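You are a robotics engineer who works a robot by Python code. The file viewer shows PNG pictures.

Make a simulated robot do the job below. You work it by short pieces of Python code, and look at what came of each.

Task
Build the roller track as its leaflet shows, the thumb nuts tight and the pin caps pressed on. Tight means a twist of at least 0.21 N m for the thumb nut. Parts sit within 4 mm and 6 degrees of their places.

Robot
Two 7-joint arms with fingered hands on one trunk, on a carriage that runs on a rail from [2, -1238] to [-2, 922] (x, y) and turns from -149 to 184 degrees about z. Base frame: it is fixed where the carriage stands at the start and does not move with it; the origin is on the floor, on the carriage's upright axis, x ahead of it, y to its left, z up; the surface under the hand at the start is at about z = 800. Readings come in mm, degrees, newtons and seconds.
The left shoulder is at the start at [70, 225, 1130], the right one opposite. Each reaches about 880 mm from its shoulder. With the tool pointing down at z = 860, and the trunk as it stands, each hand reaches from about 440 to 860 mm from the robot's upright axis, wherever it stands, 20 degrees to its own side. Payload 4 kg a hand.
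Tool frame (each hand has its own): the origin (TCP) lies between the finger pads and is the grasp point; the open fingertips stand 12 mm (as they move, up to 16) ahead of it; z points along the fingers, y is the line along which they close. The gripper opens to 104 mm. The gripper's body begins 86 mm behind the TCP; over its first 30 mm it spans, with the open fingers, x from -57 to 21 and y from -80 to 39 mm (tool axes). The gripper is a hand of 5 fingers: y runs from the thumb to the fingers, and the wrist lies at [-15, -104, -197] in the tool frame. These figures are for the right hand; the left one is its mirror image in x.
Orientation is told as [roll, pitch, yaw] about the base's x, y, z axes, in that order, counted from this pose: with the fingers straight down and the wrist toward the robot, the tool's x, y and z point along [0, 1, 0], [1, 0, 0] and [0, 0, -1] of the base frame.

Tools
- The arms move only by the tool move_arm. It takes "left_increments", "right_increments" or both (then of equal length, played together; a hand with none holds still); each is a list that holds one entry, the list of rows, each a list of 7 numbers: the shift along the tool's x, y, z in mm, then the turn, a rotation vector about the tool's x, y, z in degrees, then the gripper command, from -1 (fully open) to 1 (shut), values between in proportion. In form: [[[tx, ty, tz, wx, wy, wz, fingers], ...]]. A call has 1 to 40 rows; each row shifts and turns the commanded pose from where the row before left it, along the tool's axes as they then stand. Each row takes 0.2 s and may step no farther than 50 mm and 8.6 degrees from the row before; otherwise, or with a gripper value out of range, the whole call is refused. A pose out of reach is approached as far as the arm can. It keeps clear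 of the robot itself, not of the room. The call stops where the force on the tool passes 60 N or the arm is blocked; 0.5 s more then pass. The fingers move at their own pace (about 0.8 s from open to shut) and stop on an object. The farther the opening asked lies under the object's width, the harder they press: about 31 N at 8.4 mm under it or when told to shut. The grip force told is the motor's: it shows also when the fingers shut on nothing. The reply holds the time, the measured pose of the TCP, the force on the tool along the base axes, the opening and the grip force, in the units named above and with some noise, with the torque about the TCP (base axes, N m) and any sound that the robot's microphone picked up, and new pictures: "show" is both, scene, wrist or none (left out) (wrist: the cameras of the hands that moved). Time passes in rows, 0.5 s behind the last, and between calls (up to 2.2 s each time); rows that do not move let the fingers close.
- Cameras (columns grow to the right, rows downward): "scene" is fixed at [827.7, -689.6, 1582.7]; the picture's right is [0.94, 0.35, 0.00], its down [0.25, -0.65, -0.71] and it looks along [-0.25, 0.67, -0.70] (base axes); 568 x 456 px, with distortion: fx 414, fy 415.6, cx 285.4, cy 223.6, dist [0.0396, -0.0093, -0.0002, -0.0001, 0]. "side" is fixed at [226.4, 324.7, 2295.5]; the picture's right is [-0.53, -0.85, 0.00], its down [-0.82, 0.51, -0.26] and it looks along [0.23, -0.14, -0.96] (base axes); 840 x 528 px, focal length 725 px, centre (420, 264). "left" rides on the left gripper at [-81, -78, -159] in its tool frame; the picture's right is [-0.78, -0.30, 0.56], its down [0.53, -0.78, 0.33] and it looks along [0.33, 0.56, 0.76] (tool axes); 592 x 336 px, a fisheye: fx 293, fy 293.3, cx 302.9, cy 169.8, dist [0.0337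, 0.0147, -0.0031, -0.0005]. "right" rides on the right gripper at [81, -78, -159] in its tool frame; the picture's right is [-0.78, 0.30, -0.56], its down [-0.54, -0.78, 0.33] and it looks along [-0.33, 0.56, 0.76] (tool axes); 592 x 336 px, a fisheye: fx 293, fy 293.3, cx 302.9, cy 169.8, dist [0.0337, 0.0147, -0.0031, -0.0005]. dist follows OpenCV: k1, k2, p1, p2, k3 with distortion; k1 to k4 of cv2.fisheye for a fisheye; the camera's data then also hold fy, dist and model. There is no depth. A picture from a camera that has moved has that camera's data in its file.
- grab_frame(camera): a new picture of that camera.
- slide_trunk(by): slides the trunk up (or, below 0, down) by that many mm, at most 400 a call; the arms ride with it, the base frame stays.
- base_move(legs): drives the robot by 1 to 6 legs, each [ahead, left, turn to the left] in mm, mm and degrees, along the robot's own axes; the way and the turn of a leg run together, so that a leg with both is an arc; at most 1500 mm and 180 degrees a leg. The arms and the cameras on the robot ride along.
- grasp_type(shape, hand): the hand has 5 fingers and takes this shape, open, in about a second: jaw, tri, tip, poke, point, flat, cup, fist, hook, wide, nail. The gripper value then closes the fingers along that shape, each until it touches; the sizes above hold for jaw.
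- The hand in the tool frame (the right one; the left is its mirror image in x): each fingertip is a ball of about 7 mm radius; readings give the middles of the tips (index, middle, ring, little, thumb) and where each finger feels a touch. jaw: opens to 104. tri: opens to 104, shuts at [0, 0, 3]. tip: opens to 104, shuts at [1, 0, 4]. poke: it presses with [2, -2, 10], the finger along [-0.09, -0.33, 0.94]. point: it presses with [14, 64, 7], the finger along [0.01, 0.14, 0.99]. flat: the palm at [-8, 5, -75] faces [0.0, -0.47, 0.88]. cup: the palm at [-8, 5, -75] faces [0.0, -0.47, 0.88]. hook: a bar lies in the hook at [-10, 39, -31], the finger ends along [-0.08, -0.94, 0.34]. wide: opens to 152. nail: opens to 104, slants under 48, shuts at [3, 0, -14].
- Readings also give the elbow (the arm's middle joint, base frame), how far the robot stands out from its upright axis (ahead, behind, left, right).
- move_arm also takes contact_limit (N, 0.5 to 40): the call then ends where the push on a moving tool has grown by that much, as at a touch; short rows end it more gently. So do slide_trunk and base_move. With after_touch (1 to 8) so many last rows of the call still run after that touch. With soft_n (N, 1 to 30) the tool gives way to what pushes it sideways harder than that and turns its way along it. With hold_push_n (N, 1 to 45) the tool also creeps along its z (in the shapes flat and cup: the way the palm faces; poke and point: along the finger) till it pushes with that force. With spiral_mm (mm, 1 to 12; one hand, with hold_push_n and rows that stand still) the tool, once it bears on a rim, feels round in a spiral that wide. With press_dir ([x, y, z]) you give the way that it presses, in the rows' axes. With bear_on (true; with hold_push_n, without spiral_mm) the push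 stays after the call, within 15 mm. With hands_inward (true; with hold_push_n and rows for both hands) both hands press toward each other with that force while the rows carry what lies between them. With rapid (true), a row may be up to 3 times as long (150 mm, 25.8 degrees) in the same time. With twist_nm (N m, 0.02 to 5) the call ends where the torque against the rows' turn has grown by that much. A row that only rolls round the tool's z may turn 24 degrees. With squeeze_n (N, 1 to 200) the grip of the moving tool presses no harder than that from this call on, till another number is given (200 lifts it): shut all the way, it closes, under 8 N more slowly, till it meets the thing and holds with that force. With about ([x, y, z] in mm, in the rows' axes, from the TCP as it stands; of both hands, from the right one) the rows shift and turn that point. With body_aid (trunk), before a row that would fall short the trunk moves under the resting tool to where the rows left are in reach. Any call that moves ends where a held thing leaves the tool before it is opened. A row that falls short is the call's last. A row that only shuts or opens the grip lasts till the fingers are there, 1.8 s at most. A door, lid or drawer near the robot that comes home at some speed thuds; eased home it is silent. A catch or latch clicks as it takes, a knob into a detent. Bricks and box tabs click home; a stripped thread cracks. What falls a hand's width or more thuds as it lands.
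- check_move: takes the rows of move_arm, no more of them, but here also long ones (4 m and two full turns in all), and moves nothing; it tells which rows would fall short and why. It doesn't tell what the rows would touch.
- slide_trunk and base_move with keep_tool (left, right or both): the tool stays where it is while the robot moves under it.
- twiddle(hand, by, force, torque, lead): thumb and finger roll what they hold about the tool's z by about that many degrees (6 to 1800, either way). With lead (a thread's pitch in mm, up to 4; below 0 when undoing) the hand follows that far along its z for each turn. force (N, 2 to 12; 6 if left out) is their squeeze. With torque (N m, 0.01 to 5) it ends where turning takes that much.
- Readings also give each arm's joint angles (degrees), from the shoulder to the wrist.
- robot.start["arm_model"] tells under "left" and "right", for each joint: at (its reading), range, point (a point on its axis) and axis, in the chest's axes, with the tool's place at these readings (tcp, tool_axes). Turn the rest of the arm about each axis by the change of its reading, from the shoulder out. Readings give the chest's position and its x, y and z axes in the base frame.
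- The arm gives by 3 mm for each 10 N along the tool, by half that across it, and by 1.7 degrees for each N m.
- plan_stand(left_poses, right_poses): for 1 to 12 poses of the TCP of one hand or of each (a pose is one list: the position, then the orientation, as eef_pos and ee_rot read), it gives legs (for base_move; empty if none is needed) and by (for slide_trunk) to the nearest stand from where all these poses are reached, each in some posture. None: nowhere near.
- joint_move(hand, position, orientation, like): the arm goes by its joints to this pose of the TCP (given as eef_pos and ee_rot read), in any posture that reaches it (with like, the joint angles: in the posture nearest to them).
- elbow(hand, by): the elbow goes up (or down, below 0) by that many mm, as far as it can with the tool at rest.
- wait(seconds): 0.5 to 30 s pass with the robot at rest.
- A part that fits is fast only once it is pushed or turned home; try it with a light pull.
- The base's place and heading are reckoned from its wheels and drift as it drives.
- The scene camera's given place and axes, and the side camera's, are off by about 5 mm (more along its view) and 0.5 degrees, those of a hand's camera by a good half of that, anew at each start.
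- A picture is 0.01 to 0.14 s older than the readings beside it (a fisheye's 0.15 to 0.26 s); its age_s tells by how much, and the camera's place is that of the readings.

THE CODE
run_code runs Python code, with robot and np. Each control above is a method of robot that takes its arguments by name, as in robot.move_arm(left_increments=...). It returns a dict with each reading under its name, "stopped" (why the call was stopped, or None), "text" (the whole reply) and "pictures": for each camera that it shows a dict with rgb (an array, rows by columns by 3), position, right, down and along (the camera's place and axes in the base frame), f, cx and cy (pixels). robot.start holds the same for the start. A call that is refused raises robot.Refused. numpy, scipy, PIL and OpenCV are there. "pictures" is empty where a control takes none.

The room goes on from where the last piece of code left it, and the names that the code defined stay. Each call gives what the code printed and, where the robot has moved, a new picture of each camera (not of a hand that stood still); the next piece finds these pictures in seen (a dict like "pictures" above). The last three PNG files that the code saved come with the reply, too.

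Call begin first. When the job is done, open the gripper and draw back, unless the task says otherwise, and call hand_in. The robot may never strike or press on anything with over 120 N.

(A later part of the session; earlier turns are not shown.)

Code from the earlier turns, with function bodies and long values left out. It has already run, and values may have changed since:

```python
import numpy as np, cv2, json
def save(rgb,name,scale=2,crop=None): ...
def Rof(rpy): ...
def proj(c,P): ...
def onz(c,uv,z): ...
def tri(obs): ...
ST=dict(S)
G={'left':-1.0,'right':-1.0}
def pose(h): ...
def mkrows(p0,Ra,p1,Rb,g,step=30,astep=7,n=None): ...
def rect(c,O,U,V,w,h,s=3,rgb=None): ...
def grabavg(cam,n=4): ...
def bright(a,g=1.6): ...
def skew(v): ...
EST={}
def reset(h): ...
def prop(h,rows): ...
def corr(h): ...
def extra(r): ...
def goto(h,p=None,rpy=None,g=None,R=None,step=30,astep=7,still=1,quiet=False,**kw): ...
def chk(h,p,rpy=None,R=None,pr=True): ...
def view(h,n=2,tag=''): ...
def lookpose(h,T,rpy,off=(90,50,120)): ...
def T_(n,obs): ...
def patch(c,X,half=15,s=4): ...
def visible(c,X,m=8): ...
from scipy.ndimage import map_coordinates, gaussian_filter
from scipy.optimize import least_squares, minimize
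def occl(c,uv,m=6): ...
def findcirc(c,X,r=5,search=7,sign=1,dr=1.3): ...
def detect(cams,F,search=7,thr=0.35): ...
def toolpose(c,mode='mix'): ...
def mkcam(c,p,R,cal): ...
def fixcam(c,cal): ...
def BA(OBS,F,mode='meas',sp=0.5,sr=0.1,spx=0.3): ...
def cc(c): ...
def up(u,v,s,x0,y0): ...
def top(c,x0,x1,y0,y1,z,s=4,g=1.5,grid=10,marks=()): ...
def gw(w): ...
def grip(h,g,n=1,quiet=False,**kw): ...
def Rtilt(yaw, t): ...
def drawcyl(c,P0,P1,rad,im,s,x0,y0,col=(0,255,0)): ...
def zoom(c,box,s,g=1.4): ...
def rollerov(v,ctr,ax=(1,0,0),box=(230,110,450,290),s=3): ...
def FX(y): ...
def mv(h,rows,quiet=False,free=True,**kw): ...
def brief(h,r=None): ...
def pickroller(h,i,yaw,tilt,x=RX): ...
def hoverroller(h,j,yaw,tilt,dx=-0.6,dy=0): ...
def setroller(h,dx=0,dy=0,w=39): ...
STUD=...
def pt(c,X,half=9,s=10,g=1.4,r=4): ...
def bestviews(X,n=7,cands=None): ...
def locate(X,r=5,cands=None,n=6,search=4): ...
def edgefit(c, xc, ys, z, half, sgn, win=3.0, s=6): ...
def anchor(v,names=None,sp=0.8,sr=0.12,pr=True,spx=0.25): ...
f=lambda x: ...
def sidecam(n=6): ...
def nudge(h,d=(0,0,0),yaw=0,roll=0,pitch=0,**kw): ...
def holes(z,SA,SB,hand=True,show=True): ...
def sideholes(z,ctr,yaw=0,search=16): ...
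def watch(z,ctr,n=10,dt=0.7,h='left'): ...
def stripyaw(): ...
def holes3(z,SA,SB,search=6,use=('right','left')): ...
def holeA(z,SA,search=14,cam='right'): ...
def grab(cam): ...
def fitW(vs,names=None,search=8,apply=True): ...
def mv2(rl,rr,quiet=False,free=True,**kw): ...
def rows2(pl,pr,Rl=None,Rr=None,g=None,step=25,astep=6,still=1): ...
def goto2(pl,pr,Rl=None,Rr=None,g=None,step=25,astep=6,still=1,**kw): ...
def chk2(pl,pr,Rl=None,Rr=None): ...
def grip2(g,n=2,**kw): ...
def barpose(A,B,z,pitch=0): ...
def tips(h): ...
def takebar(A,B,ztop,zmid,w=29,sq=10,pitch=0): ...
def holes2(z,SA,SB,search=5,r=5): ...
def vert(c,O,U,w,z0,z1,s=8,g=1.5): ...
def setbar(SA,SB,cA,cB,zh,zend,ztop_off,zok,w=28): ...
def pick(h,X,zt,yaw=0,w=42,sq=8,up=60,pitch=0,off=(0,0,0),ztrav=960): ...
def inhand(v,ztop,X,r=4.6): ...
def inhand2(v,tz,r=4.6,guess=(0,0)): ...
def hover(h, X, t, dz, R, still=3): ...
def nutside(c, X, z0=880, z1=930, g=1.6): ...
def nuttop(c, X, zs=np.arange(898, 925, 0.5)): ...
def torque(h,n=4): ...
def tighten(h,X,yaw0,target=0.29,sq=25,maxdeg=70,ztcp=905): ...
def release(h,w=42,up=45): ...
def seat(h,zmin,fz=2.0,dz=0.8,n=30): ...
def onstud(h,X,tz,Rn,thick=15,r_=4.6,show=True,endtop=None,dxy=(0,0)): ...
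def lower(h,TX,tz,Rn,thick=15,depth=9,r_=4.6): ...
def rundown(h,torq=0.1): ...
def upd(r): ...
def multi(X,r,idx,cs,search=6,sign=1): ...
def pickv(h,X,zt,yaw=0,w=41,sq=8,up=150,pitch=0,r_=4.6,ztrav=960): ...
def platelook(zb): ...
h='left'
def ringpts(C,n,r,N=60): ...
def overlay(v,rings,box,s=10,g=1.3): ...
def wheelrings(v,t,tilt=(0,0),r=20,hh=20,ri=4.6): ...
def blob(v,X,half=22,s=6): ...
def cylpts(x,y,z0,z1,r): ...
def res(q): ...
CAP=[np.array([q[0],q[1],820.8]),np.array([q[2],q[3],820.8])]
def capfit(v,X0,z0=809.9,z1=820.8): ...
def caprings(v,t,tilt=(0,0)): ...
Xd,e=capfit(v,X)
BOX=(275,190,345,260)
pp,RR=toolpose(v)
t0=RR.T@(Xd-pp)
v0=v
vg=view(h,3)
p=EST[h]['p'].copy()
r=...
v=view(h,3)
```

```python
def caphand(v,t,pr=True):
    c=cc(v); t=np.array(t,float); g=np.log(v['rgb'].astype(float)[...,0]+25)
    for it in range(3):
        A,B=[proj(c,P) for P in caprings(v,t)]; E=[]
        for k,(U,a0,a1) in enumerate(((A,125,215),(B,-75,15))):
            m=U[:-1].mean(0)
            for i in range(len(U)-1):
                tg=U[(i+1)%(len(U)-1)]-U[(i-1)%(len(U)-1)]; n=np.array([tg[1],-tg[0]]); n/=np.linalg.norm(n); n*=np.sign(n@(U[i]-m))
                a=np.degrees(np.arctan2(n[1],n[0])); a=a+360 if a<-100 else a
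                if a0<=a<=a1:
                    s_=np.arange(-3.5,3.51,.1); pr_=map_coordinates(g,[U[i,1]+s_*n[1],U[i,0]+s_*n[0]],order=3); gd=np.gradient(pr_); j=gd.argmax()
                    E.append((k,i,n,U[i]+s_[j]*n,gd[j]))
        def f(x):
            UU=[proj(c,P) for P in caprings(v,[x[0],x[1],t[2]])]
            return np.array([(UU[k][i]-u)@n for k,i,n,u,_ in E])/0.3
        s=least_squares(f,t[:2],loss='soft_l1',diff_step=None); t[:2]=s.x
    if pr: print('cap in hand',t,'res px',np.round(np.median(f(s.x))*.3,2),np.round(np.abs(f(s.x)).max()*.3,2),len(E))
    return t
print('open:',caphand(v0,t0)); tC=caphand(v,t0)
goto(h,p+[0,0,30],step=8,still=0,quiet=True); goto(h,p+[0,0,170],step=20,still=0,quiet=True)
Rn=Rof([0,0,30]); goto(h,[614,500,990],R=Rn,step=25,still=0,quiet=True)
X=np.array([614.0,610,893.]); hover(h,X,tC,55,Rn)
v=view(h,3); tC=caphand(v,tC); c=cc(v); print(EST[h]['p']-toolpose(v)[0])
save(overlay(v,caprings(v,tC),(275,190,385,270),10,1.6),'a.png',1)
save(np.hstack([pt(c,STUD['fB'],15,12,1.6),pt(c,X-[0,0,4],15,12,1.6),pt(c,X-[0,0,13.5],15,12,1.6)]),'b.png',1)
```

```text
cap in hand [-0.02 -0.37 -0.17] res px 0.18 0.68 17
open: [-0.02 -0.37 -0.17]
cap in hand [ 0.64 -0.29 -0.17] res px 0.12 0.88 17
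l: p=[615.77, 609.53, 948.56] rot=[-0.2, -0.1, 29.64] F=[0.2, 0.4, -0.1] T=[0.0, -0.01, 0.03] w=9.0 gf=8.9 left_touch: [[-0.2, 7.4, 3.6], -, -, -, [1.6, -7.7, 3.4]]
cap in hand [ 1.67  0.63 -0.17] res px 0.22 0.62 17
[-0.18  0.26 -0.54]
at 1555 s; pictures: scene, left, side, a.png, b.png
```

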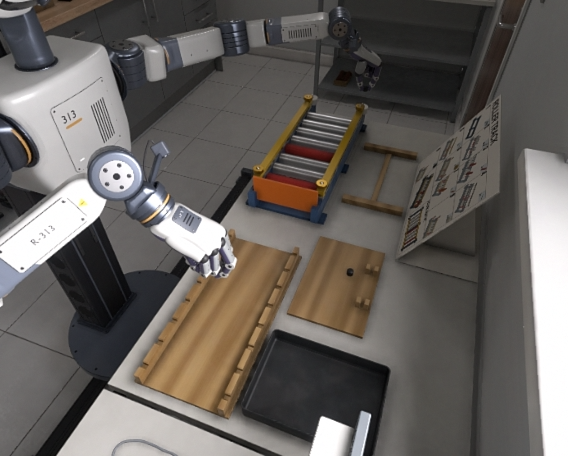

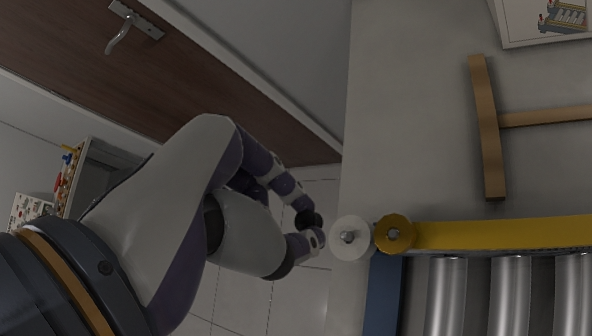

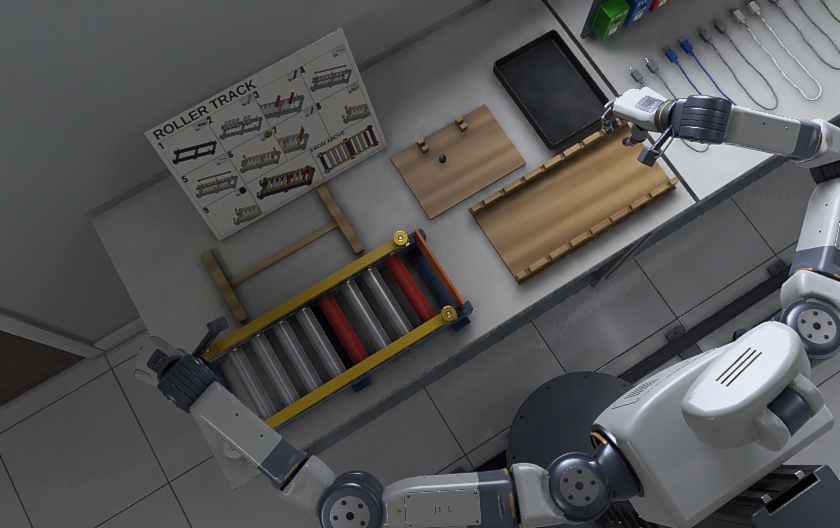

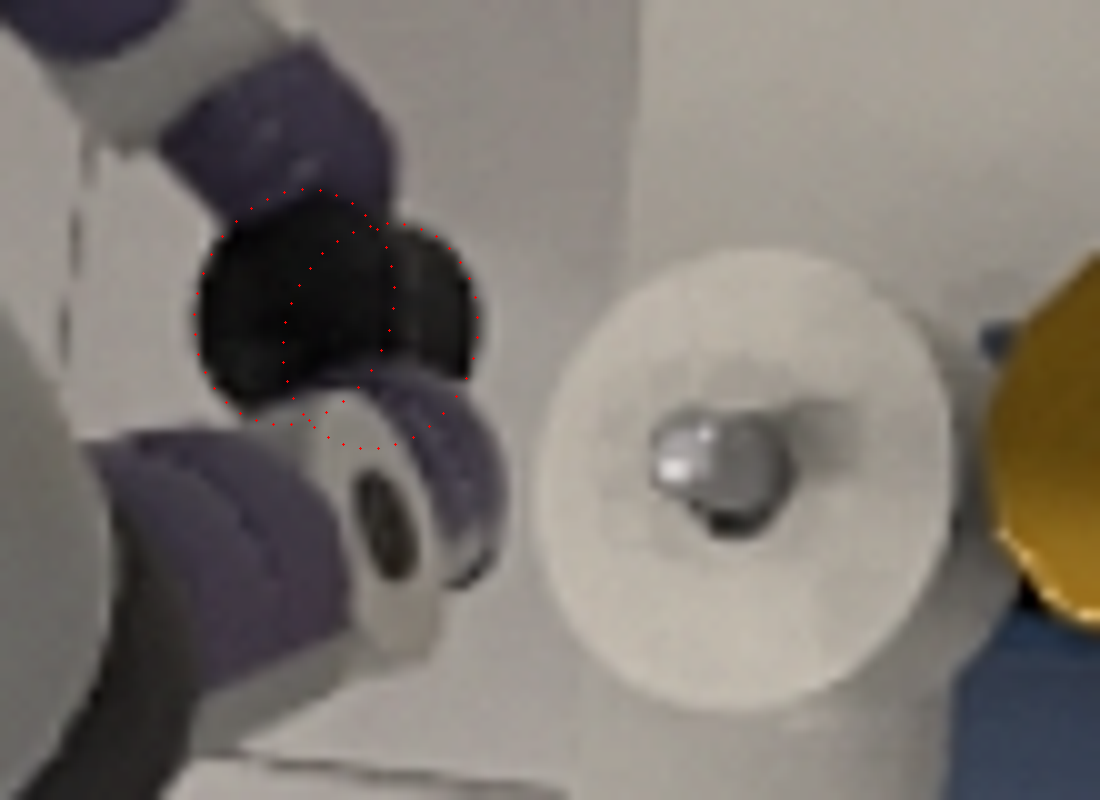

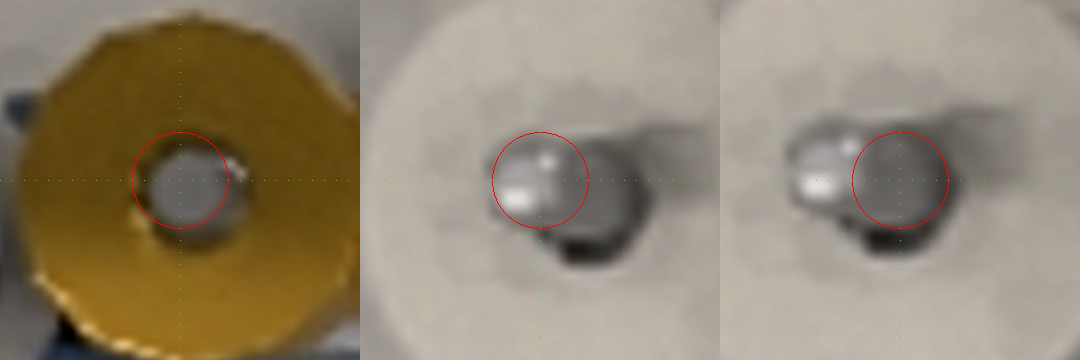

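```python
def touchavg(h,n=5):
    T=[];Fp=[]
    for k in range(n):
        r=grip(h,G[h],1,quiet=True); tt=r.get(h+'_touch'); 
        if tt and tt[0] and tt[4]: T.append([tt[0],tt[4]])
        Fp.append([r[h+'_fingertips'][0],r[h+'_fingertips'][4]])
    return np.round(np.mean(T,0),1).tolist(),np.round(np.mean(Fp,0),1).tolist()
TX=X+[0,0,0]+np.array([-0.1,0.1,0])
hover(h,TX,tC,11+14,Rn)
print(touchavg(h))
v=view(h,3); tC=caphand(v,tC); c=cc(v); pp,RR=toolpose(v); print(EST[h]['p']-pp, 'cap axis',pp+RR@tC)
save(overlay(v,caprings(v,tC)+[ringpts(X-[0,0,13.5],[0,0,1],4,24),ringpts(X-[0,0,4],[0,0,1],4,24)],(275,190,385,270),10,1.6),'a.png',1)
```

```text
l: p=[614.87, 608.23, 918.16] rot=[-0.2, -0.1, 29.64] F=[0.1, -0.1, -0.1] T=[0.02, -0.04, -0.01] w=6.5 gf=9.6 left_touch: [[-0.4, 8.8, 4.7], -, -, -, [-0.7, -7.3, 3.1]]
([[-0.6, 8.0, 3.9], [-1.1, -7.9, 2.9]], [[-1.5, 11.2, 5.4], [-1.0, -13.7, 2.2]])
cap in hand [ 0.08  0.2  -0.17] res px 0.17 0.73 17
[-0.68 -0.01 -0.09] cap axis [615.28 608.5  918.17]
at 1558 s; pictures: scene, left, side, a.png
```

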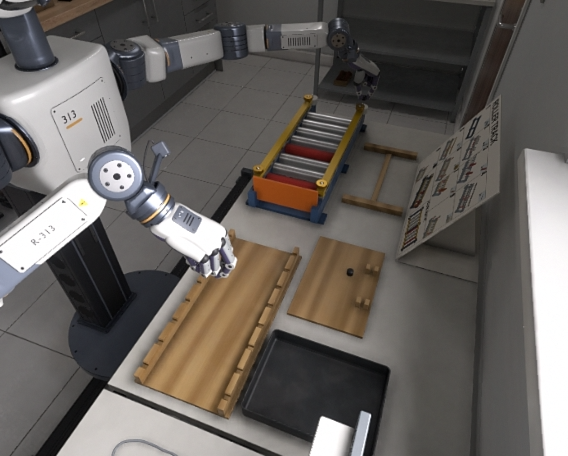

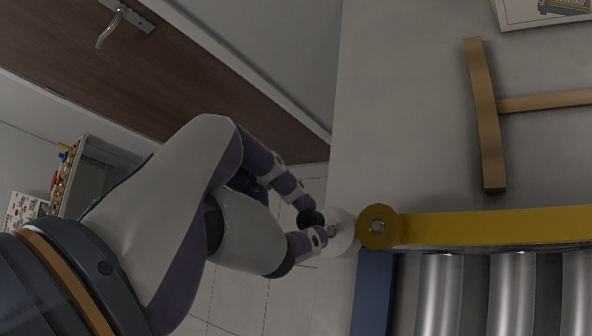

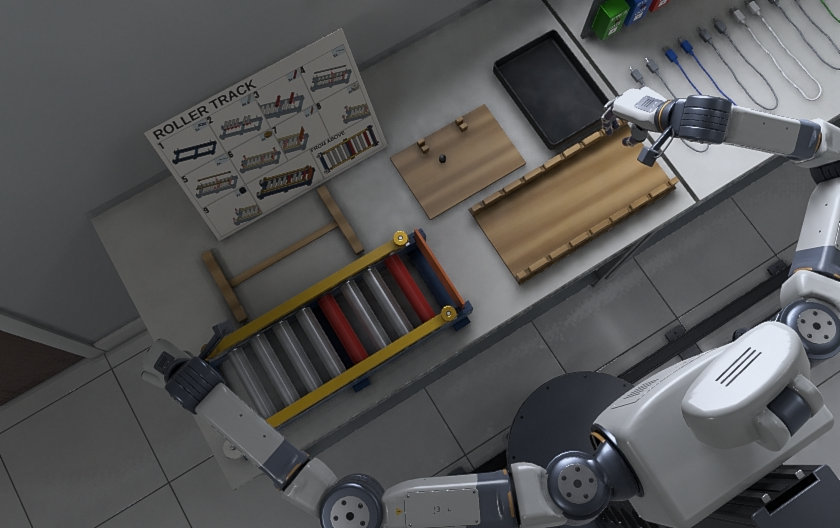

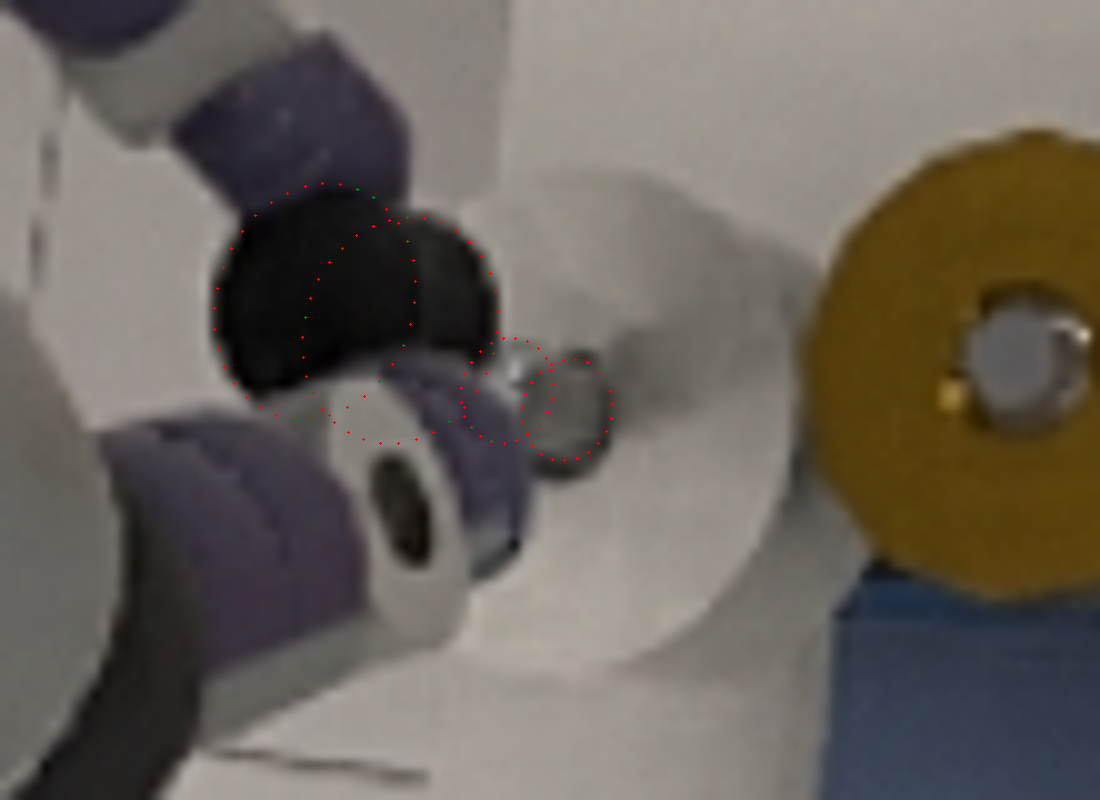

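```python
TX=np.array([613.9,610.0,893.])+[-0.3,0.1,0]
hover(h,TX,tC,11+4,Rn)
for k in range(2):
    v=view(h,3); tC=caphand(v,tC); ta=touchavg(h,3); print(ta)
    e=(TX-(EST[h]['p']+EST[h]['R']@tC))*[1,1,0]; print('err',e)
    if np.linalg.norm(e)<0.35: break
    nudge(h,e,still=2,quiet=True)
v1=view(h,3); tC=caphand(v1,tC)
r=goto(h,EST[h]['p']+[0,0,-11],step=0.6,still=0,contact_limit=2.5,free=False)
print('cap bottom',EST[h]['p'][2]-tC[2]-10.9, ST['left_eef_pos'])
r=nudge(h,[0,0,0]); print(touchavg(h,3))
v=view(h,3)
B2=(275,190,365,270)
save(np.hstack([overlay(w_,caprings(w_,tC)+[ringpts(X-[0,0,13.5],[0,0,1],4,24)],B2,10,1.9) for w_ in (v1,v)]),'a.png',1)
```

```text
l: p=[613.07, 609.63, 907.66] rot=[-0.2, -0.1, 29.64] F=[-0.2, 0.1, -0.5] T=[-0.01, 0.0, 0.03] w=6.5 gf=9.2 left_touch: [[-1.4, 8.1, 4.3], -, -, -, [-1.1, -7.9, 3.1]]
cap in hand [ 0.04  0.17 -0.17] res px 0.12 0.69 17
([[-1.1, 8.0, 3.9], [-1.0, -8.5, 3.2]], [[-1.7, 10.9, 5.5], [-0.9, -13.9, 2.1]])
err [ 0.05  0.11 -0.  ]
cap in hand [ 0.05  0.18 -0.17] res px 0.11 0.8 17
l: p=[613.37, 609.73, 896.36] rot=[-0.2, -0.1, 29.64] F=[-0.1, 0.1, 0.6] T=[0.01, -0.03, 0.0] w=8.4 gf=8.8 left_touch: [[-1.1, 8.3, 4.1], -, -, -, [-0.7, -7.5, 3.4]]
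cap bottom 886.0409599869241 [613.37, 609.73, 896.36]
l: p=[613.77, 610.03, 896.36] rot=[-0.2, -0.1, 29.64] F=[0.5, -0.3, -0.1] T=[-0.01, -0.03, -0.01] w=8.3 gf=8.8 left_touch: [[-0.3, 6.8, 3.3], -, -, -, [0.4, -8.2, 3.2]]
([[-0.8, 6.9, 3.5], [0.2, -8.6, 1.9]], [[-0.8, 10.4, 4.6], [-0.1, -12.1, 3.3]])
at 1566 s; pictures: scene, left, side, a.png
```

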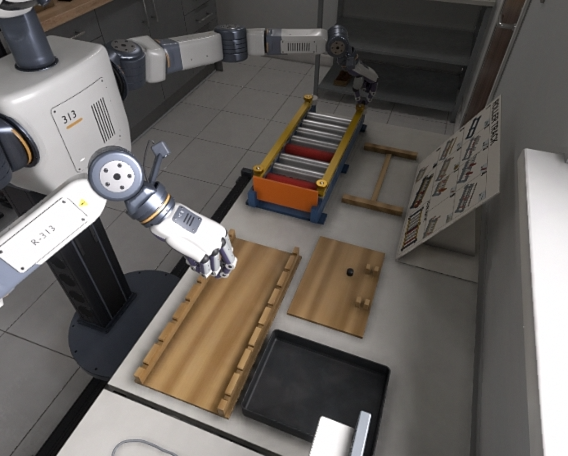

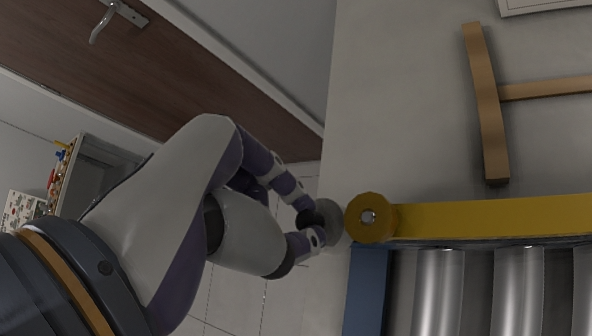

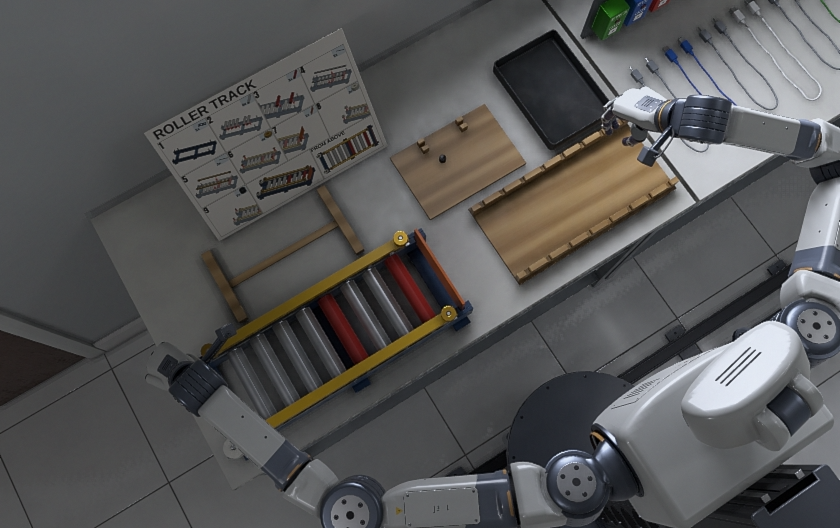

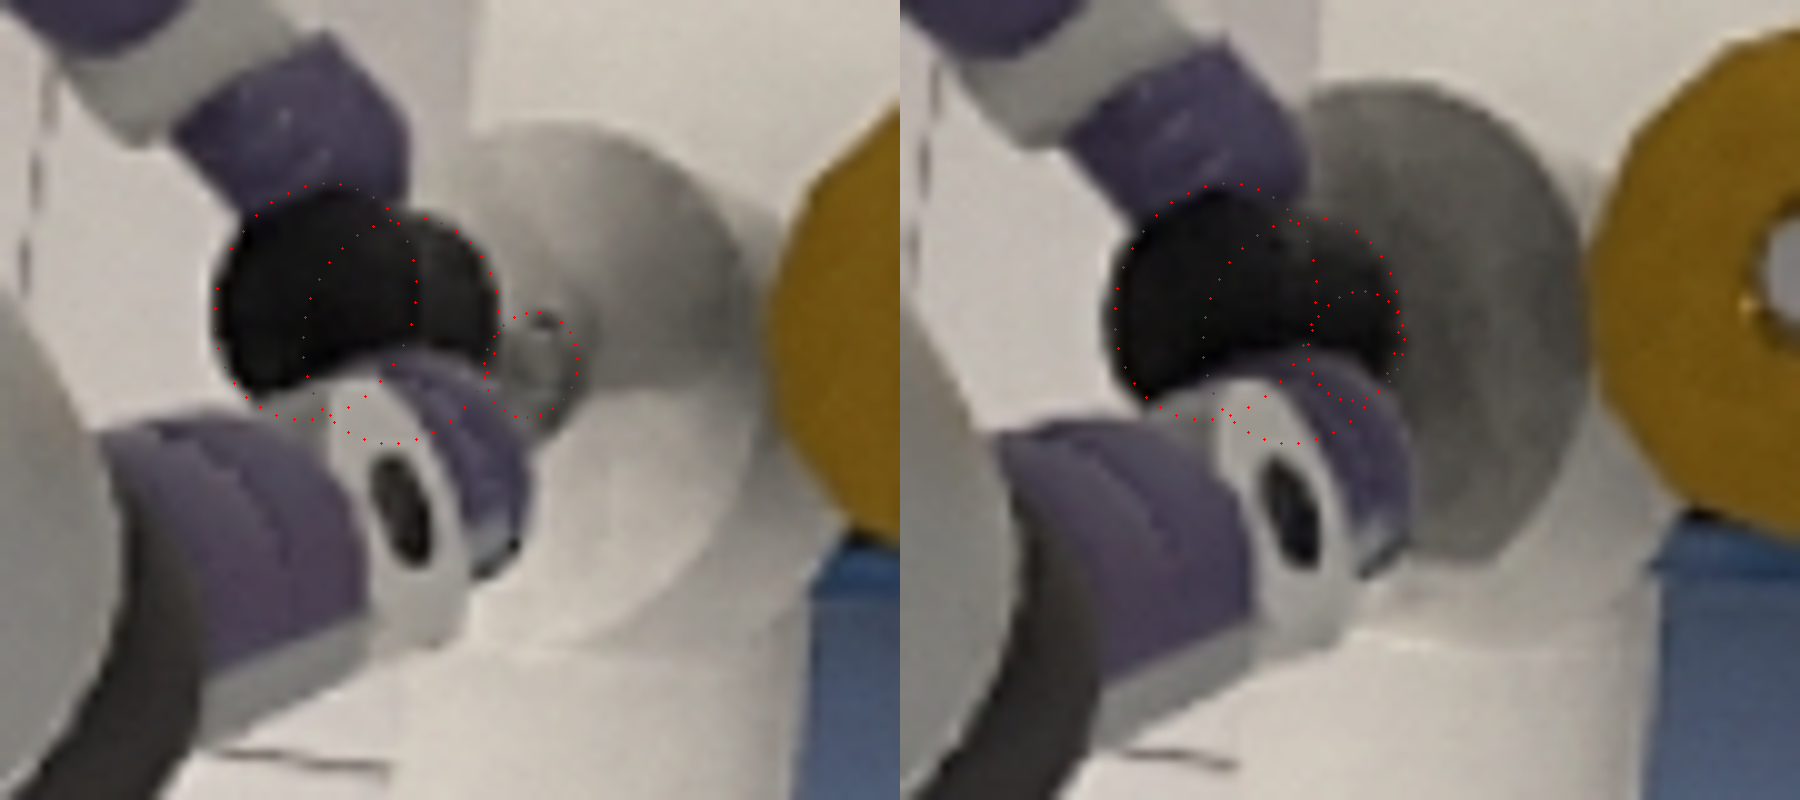

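```python
for k in range(14):
    F=np.array(ST[h+'_mean force'])
    r=nudge(h,[*np.clip(0.15*F[:2],-.4,.4),-0.7],quiet=True); print(round(EST[h]['p'][2],2),r[h+'_eef_pos'][2],r[h+'_mean force'],r[h+'_grasp_force'],r.get('left_touch'))
    if r[h+'_mean force'][2]>5: break
v=view(h,3)
save(np.hstack([overlay(w_,caprings(w_,tC)+[ringpts(X-[0,0,13.5],[0,0,1],4,24)],B2,10,1.9) for w_ in (v1,v)]),'a.png',1)
```

```text
896.07 894.96 [0.93, -0.23, 0.16] 14.3 [[-1.2, 8.2, 3.3], None, None, None, [-1.4, -7.9, 1.4]]
895.37 893.36 [0.61, 0.74, -0.07] 19.6 [[-1.1, 7.2, 2.5], None, None, None, [-3.1, -8.4, 2.2]]
894.67 893.46 [0.23, 1.18, -0.57] 20.3 [[-1.0, 6.9, 2.9], None, None, None, [-2.6, -7.4, 1.5]]
893.97 893.76 [-0.03, 0.48, 0.22] 20.0 [[-0.4, 7.0, 3.3], None, None, None, [-1.7, -7.7, 2.2]]
893.27 893.76 [0.7, -1.32, -0.08] 20.3 [[-0.2, 8.1, 3.0], None, None, None, [0.4, -8.1, 2.0]]
892.57 893.26 [1.16, -1.76, 0.78] 19.7 [[0.0, 7.3, 3.8], None, None, None, [0.2, -7.3, 2.0]]
891.87 891.76 [0.61, -0.02, 1.12] 20.1 [[-0.9, 6.6, 2.8], None, None, None, [-1.0, -8.4, 1.9]]
891.17 891.56 [0.65, 0.86, 2.85] 20.0 [[-1.4, 7.4, 3.4], None, None, None, [-1.6, -8.5, 2.3]]
890.47 891.56 [0.57, 0.36, 3.25] 20.5 [[-1.1, 7.3, 3.0], None, None, None, [-0.1, -8.2, 2.4]]
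889.77 891.36 [0.56, 0.81, 4.52] 20.0 [[-0.1, 6.1, 3.6], None, None, None, [-0.5, -8.2, 1.2]]
889.07 891.36 [0.53, 0.24, 4.57] 20.1 [[-0.7, 6.9, 4.3], None, None, None, [0.3, -7.8, 2.4]]
888.37 891.26 [0.26, 0.81, 5.93] 19.6 [[-1.3, 7.0, 4.2], None, None, None, [-0.1, -7.9, 2.2]]
at 1578 s; pictures: scene, left, side, a.png
```

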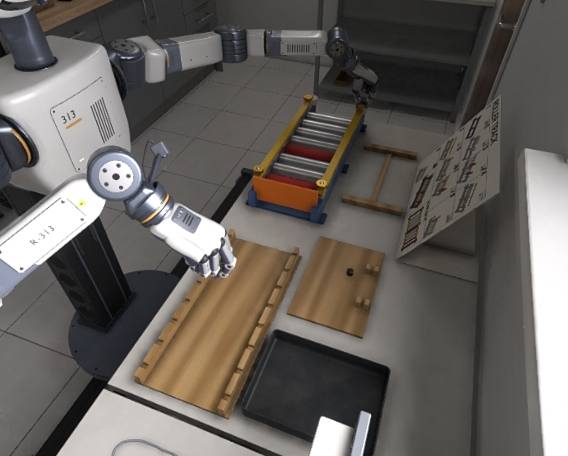

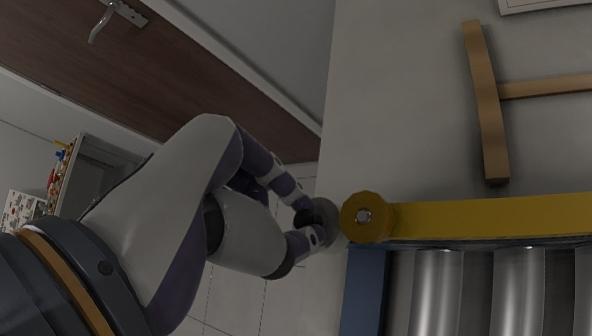

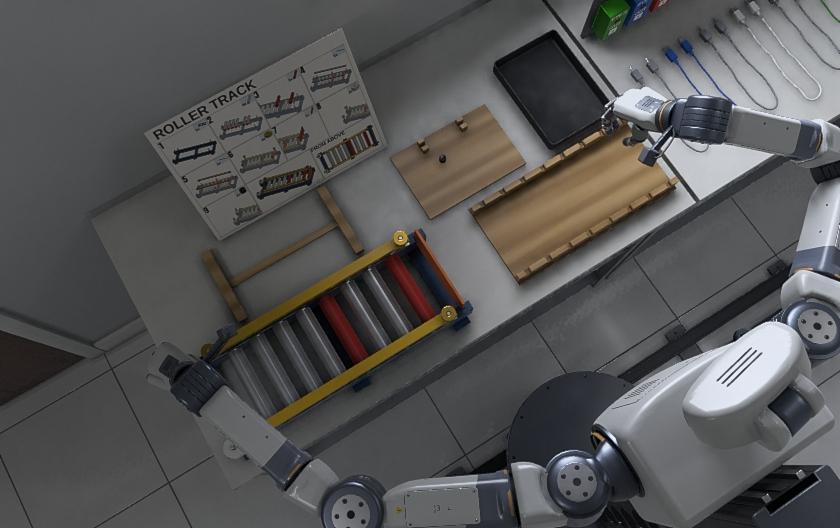

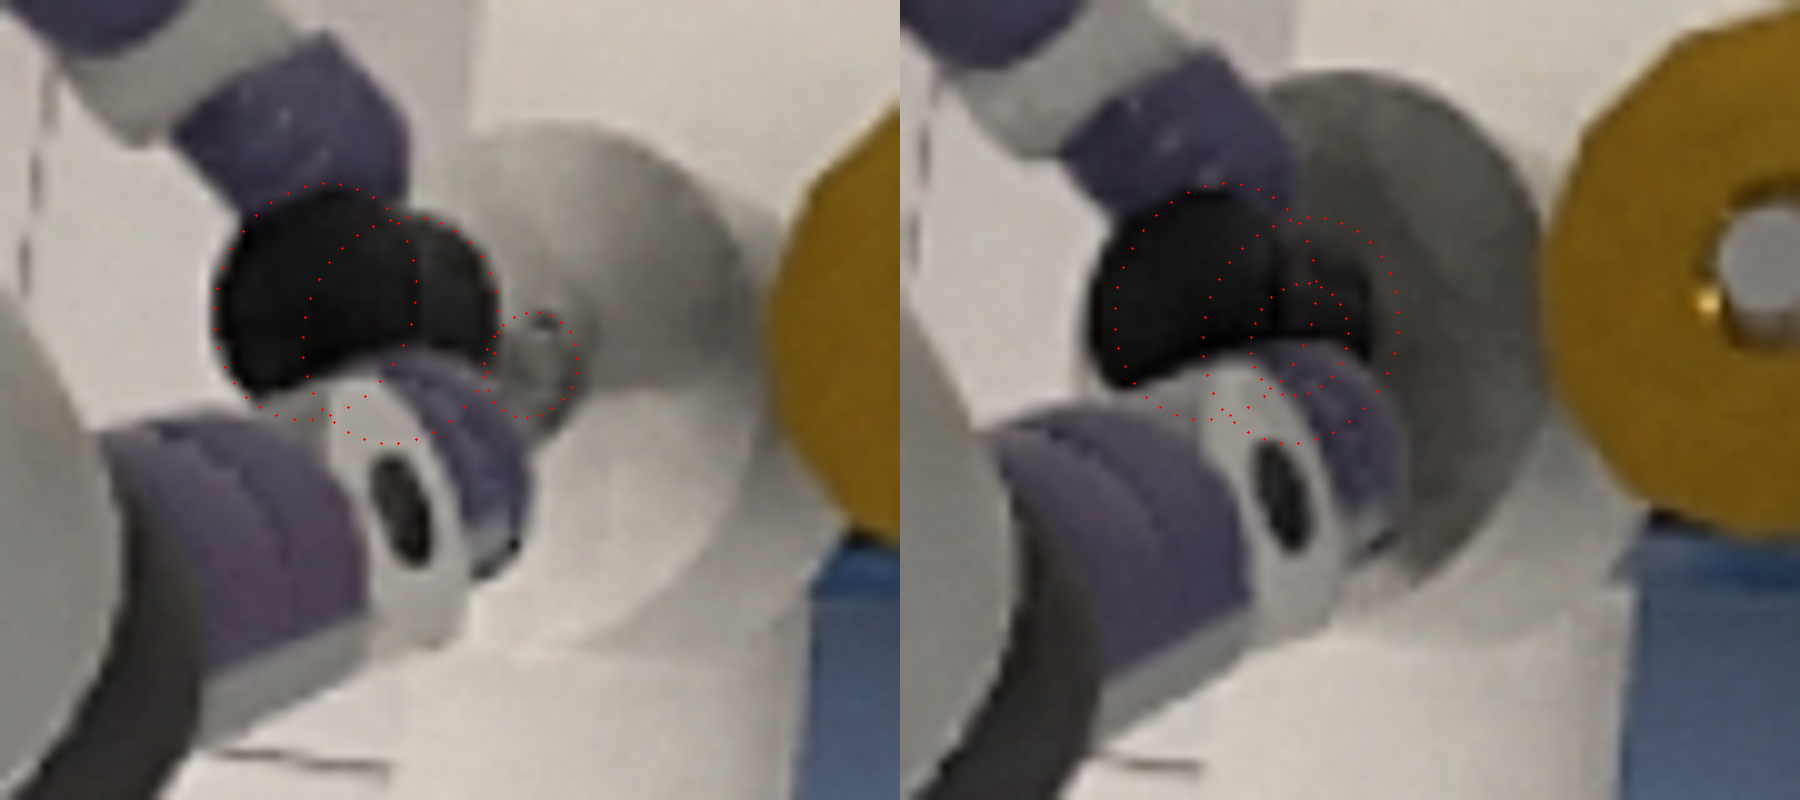

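```python
nudge(h,[0,0,2.6])
grip(h,gw(26),3); goto(h,EST[h]['p']+[0,0,12],step=4,still=0,quiet=True)
CVf=[]
goto(h,[614,610,925],step=10,still=3); CVf.append(view(h,3))
goto(h,[590,660,935],step=15,still=3); CVf.append(view(h,3))
goto(h,[560,585,935],step=15,still=3); CVf.append(view(h,3))
def capshow(VV,x,y,z0,z1,half=26,s=11,g=1.7):
    row=[]
    for v_ in VV:
        u=proj(cc(v_),np.array([[x,y,z0]]))[0]; b=(int(u[0]-half),int(u[1]-half),int(u[0]+half),int(u[1]+half))
        row.append(overlay(v_,[cylpts(x,y,z0,z1,8.04),ringpts(np.array([x,y,879.5]),[0,0,1],20,60)],b,s,g))
    return np.hstack(row)
save(capshow(CVf,614,610,882,892.9),'a.png',1)
```

```text
l: p=[614.37, 608.63, 892.66] rot=[0.0, -0.3, 29.84] F=[0.9, 0.6, 3.3] T=[-0.01, 0.03, -0.01] w=6.7 gf=19.9 left_touch: [[-1.2, 7.3, 4.2], -, -, -, [-0.4, -8.4, 2.4]]
   [sound] heard: snap
l: p=[614.17, 610.13, 890.76] rot=[-0.2, -0.1, 29.74] F=[0.1, 0.2, 1.6] T=[-0.01, 0.02, 0.01] w=26.2 gf=0.0 heard: snap
l: p=[613.77, 610.53, 923.96] rot=[-0.2, -0.1, 29.74] F=[0.2, 0.3, -0.2] T=[-0.02, 0.01, 0.03] w=26.5 gf=0.0 
l: p=[588.04, 659.41, 933.86] rot=[-0.2, -0.1, 29.74] F=[0.1, 0.5, -0.1] T=[0.0, 0.0, 0.02] w=26.5 gf=0.0 
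l: p=[558.59, 585.4, 934.16] rot=[0.0, -0.1, 29.84] F=[0.0, -0.3, -0.2] T=[0.0, 0.02, -0.04] w=26.5 gf=0.1
at 1587 s; pictures: scene, left, side, a.png
```

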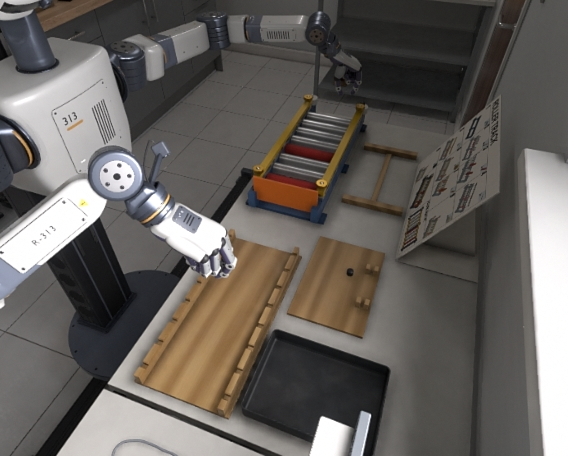

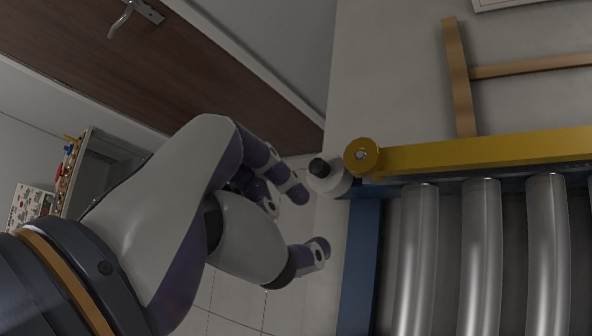

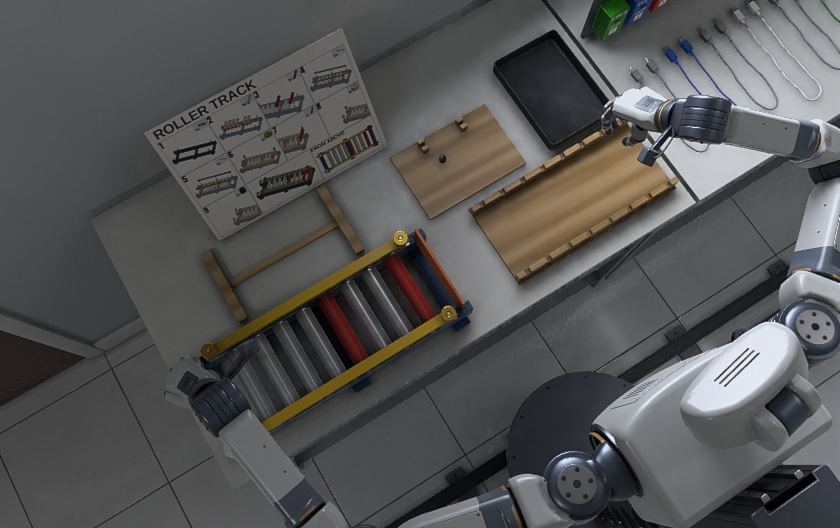

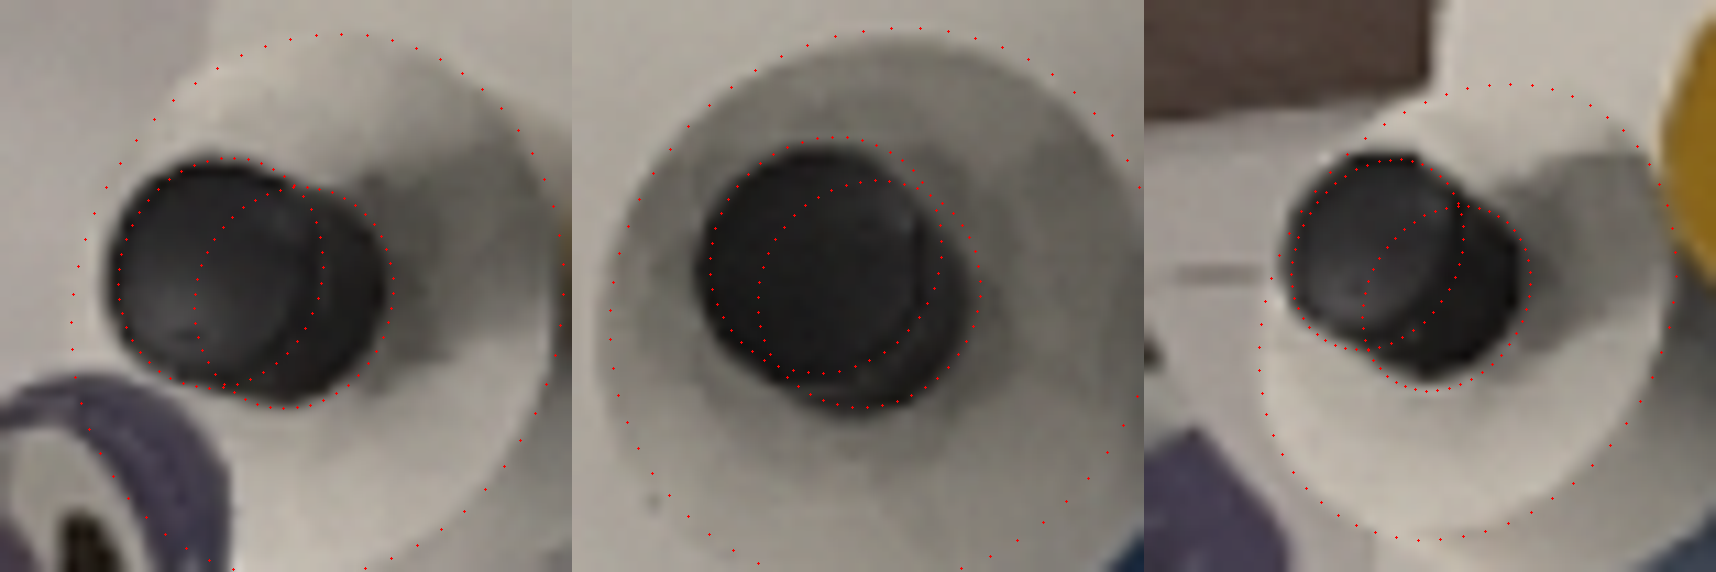

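```python
goto(h,[560,560,1000],still=0,quiet=True)
goto(h,[700,100,1000],rpy=[0,0,-15],g=gw(26),still=0,quiet=True)
X=CAP[0]
goto(h,[X[0],X[1],900],still=0,quiet=True)
goto(h,[X[0],X[1],852],step=10,still=3); v=view(h,3); Xd,e=capfit(v,X); d=Xd-X+(EST[h]['p']-toolpose(v)[0]); print(Xd,e,d)
save(top(cc(v),720,830,-90,-10,825,8,1.3),'b.png',1)
p=np.array([X[0]+d[0],X[1]+d[1],822.0])
goto(h,p+[0,0,20],step=6,still=1,quiet=True)
r=goto(h,p,step=2,still=3,contact_limit=2.5)
if not r['stopped']:
    for k in range(8):
        r=nudge(h,[0,0,-0.7],quiet=True); print(round(EST[h]['p'][2],2),r[h+'_mean force'],r.get('left_touch'))
        if r[h+'_mean force'][2]>0.6: break
    nudge(h,[0,0,0.9])
v0=view(h,3); pp,RR=toolpose(v0); t0=RR.T@(Xd-pp); print(t0); caphand(v0,t0)
save(overlay(v0,caprings(v0,t0),BOX,12,1.8),'a.png',1)
```

```text
l: p=[748.68, -53.09, 854.46] rot=[0.2, -0.1, -14.86] F=[-0.2, 0.5, -0.4] T=[-0.01, -0.01, -0.01] w=26.5 gf=0.1 
[748.87 -52.94 820.8 ] 0.39241484826021633 [ 0.64  0.37 -0.63]
l: p=[748.28, -53.59, 820.96] rot=[0.2, -0.1, -14.86] F=[0.1, 0.1, -0.2] T=[0.0, -0.01, 0.03] w=26.5 gf=0.1 
821.02 [0.37, -0.01, 0.01] None
820.32 [-0.15, -0.1, 0.31] None
819.62 [0.04, 0.09, 1.72] [None, None, None, None, [-3.8, -24.6, 11.9]]
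l: p=[748.88, -53.29, 820.06] rot=[0.2, -0.1, -14.86] F=[0.3, 0.0, 0.1] T=[0.01, -0.01, 0.01] w=24.8 gf=0.1 
[ 0.07 -0.27 -0.13]
cap in hand [-0.06 -0.22 -0.13] res px 0.29 0.7 19
at 1603 s; pictures: scene, left, side, b.png, a.png
```

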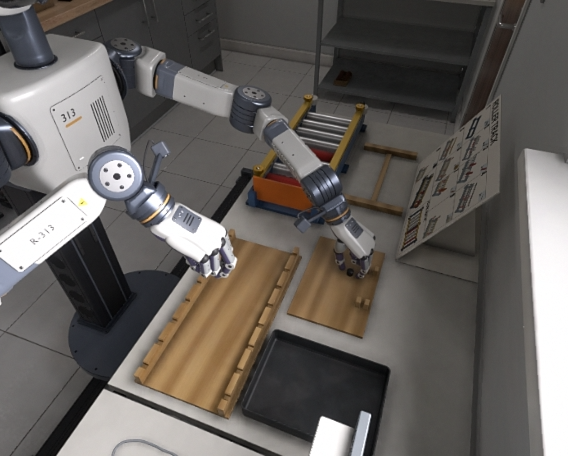

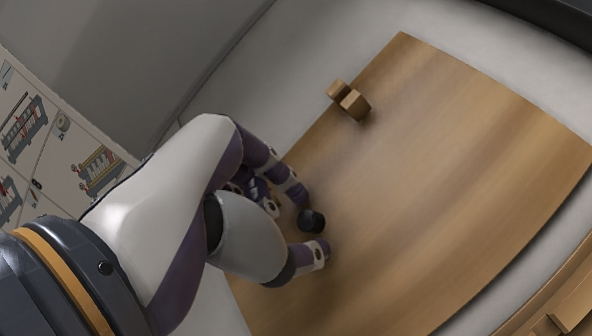

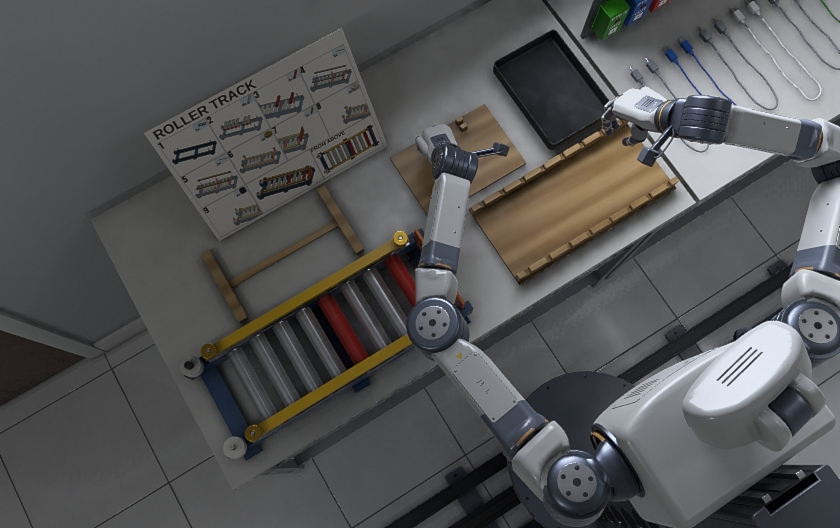

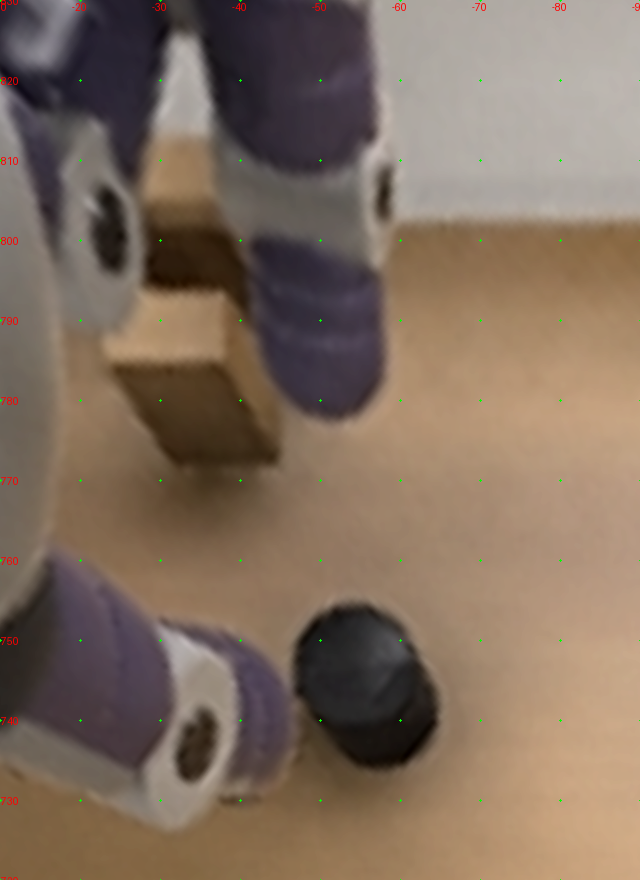

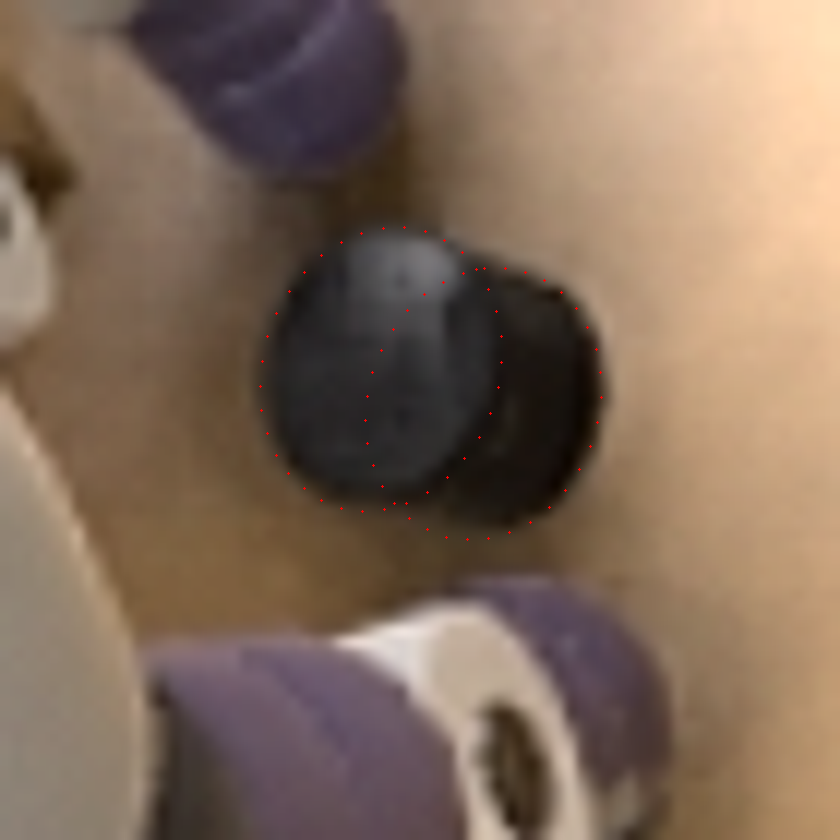

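```python
grip(h,1,3,squeeze_n=7); p=EST[h]['p'].copy()
goto(h,p+[0,0,2.5],step=1.3,still=1,quiet=True)
grip(h,1,5,squeeze_n=12); grip(h,1,5,squeeze_n=16)
vg=view(h,3); tC=caphand(vg,t0); print(touchavg(h,3))
goto(h,p+[0,0,30],step=6,still=0,quiet=True); r=goto(h,p+[0,0,170],step=20,still=1)
v=view(h,2); tC=caphand(v,tC)
Rn=Rof([0,0,20]); goto(h,[470,500,990],R=Rn,step=25,still=0,quiet=True)
X=np.array([434.2,609.7,893.]); hover(h,X,tC,55,Rn)
v=view(h,3); tC=caphand(v,tC); c=cc(v); dd=EST[h]['p']-toolpose(v)[0]; print(dd)
save(np.hstack([overlay(vg,caprings(vg,t0),(275,190,345,270),10,1.6),overlay(v,caprings(v,tC),(275,190,385,270),10,1.6)]),'a.png',1)
save(np.hstack([pt(c,STUD['nB'],15,12,1.6),pt(c,X-[0,0,4],15,12,1.6),pt(c,X-[0,0,13.5],15,12,1.6)]),'b.png',1)
```

```text
l: p=[748.98, -53.19, 819.76] rot=[0.2, -0.1, -14.86] F=[0.1, -0.0, 0.5] T=[0.02, -0.03, 0.0] w=11.1 gf=7.0 left_touch: [[0.2, 7.1, 3.8], -, -, -, [0.2, -9.1, 3.0]]
l: p=[749.28, -53.29, 822.86] rot=[0.2, -0.1, -14.86] F=[0.2, 0.2, 0.2] T=[-0.01, -0.01, 0.01] w=10.6 gf=12.0 left_touch: [[-2.0, 7.8, 2.9], -, -, -, [0.0, -7.5, 3.3]]
l: p=[749.38, -53.29, 822.86] rot=[0.2, -0.1, -14.86] F=[-0.0, 0.0, 0.1] T=[-0.04, -0.01, 0.01] w=0.2 gf=6.0 STOP=stopped in row 5 (left hand): the held thing left the tool; the commanded pose is now the measured one 
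cap in hand [ 0.02 -6.72 -0.13] res px -0.35 4.84 19
numpy/_core/fromnumeric.py:3860: RuntimeWarning: Mean of empty slice.
  return _methods._mean(a, axis=axis, dtype=dtype,
numpy/_core/_methods.py:144: RuntimeWarning: invalid value encountered in scalar divide
  ret = ret.dtype.type(ret / rcount)
(nan, [[-1.8, 2.5, 4.2], [3.0, -4.9, 2.8]])
l: p=[747.38, -51.29, 990.36] rot=[0.2, -0.1, -14.86] F=[0.6, 0.5, 0.4] T=[0.01, 0.04, 0.02] w=0.2 gf=16.2 
cap in hand [ -0.45 -10.75  -0.13] res px 0.36 4.35 19
l: p=[445.67, 613.63, 949.96] rot=[0.2, -0.1, 20.04] F=[-0.1, 0.3, -0.1] T=[0.0, 0.02, -0.03] w=0.2 gf=16.2 
cap in hand [ -1.03 -12.99  -0.13] res px -0.18 3.52 17
[-0.02 -0.   -0.31]
at 1621 s; pictures: scene, left, side, a.png, b.png
```

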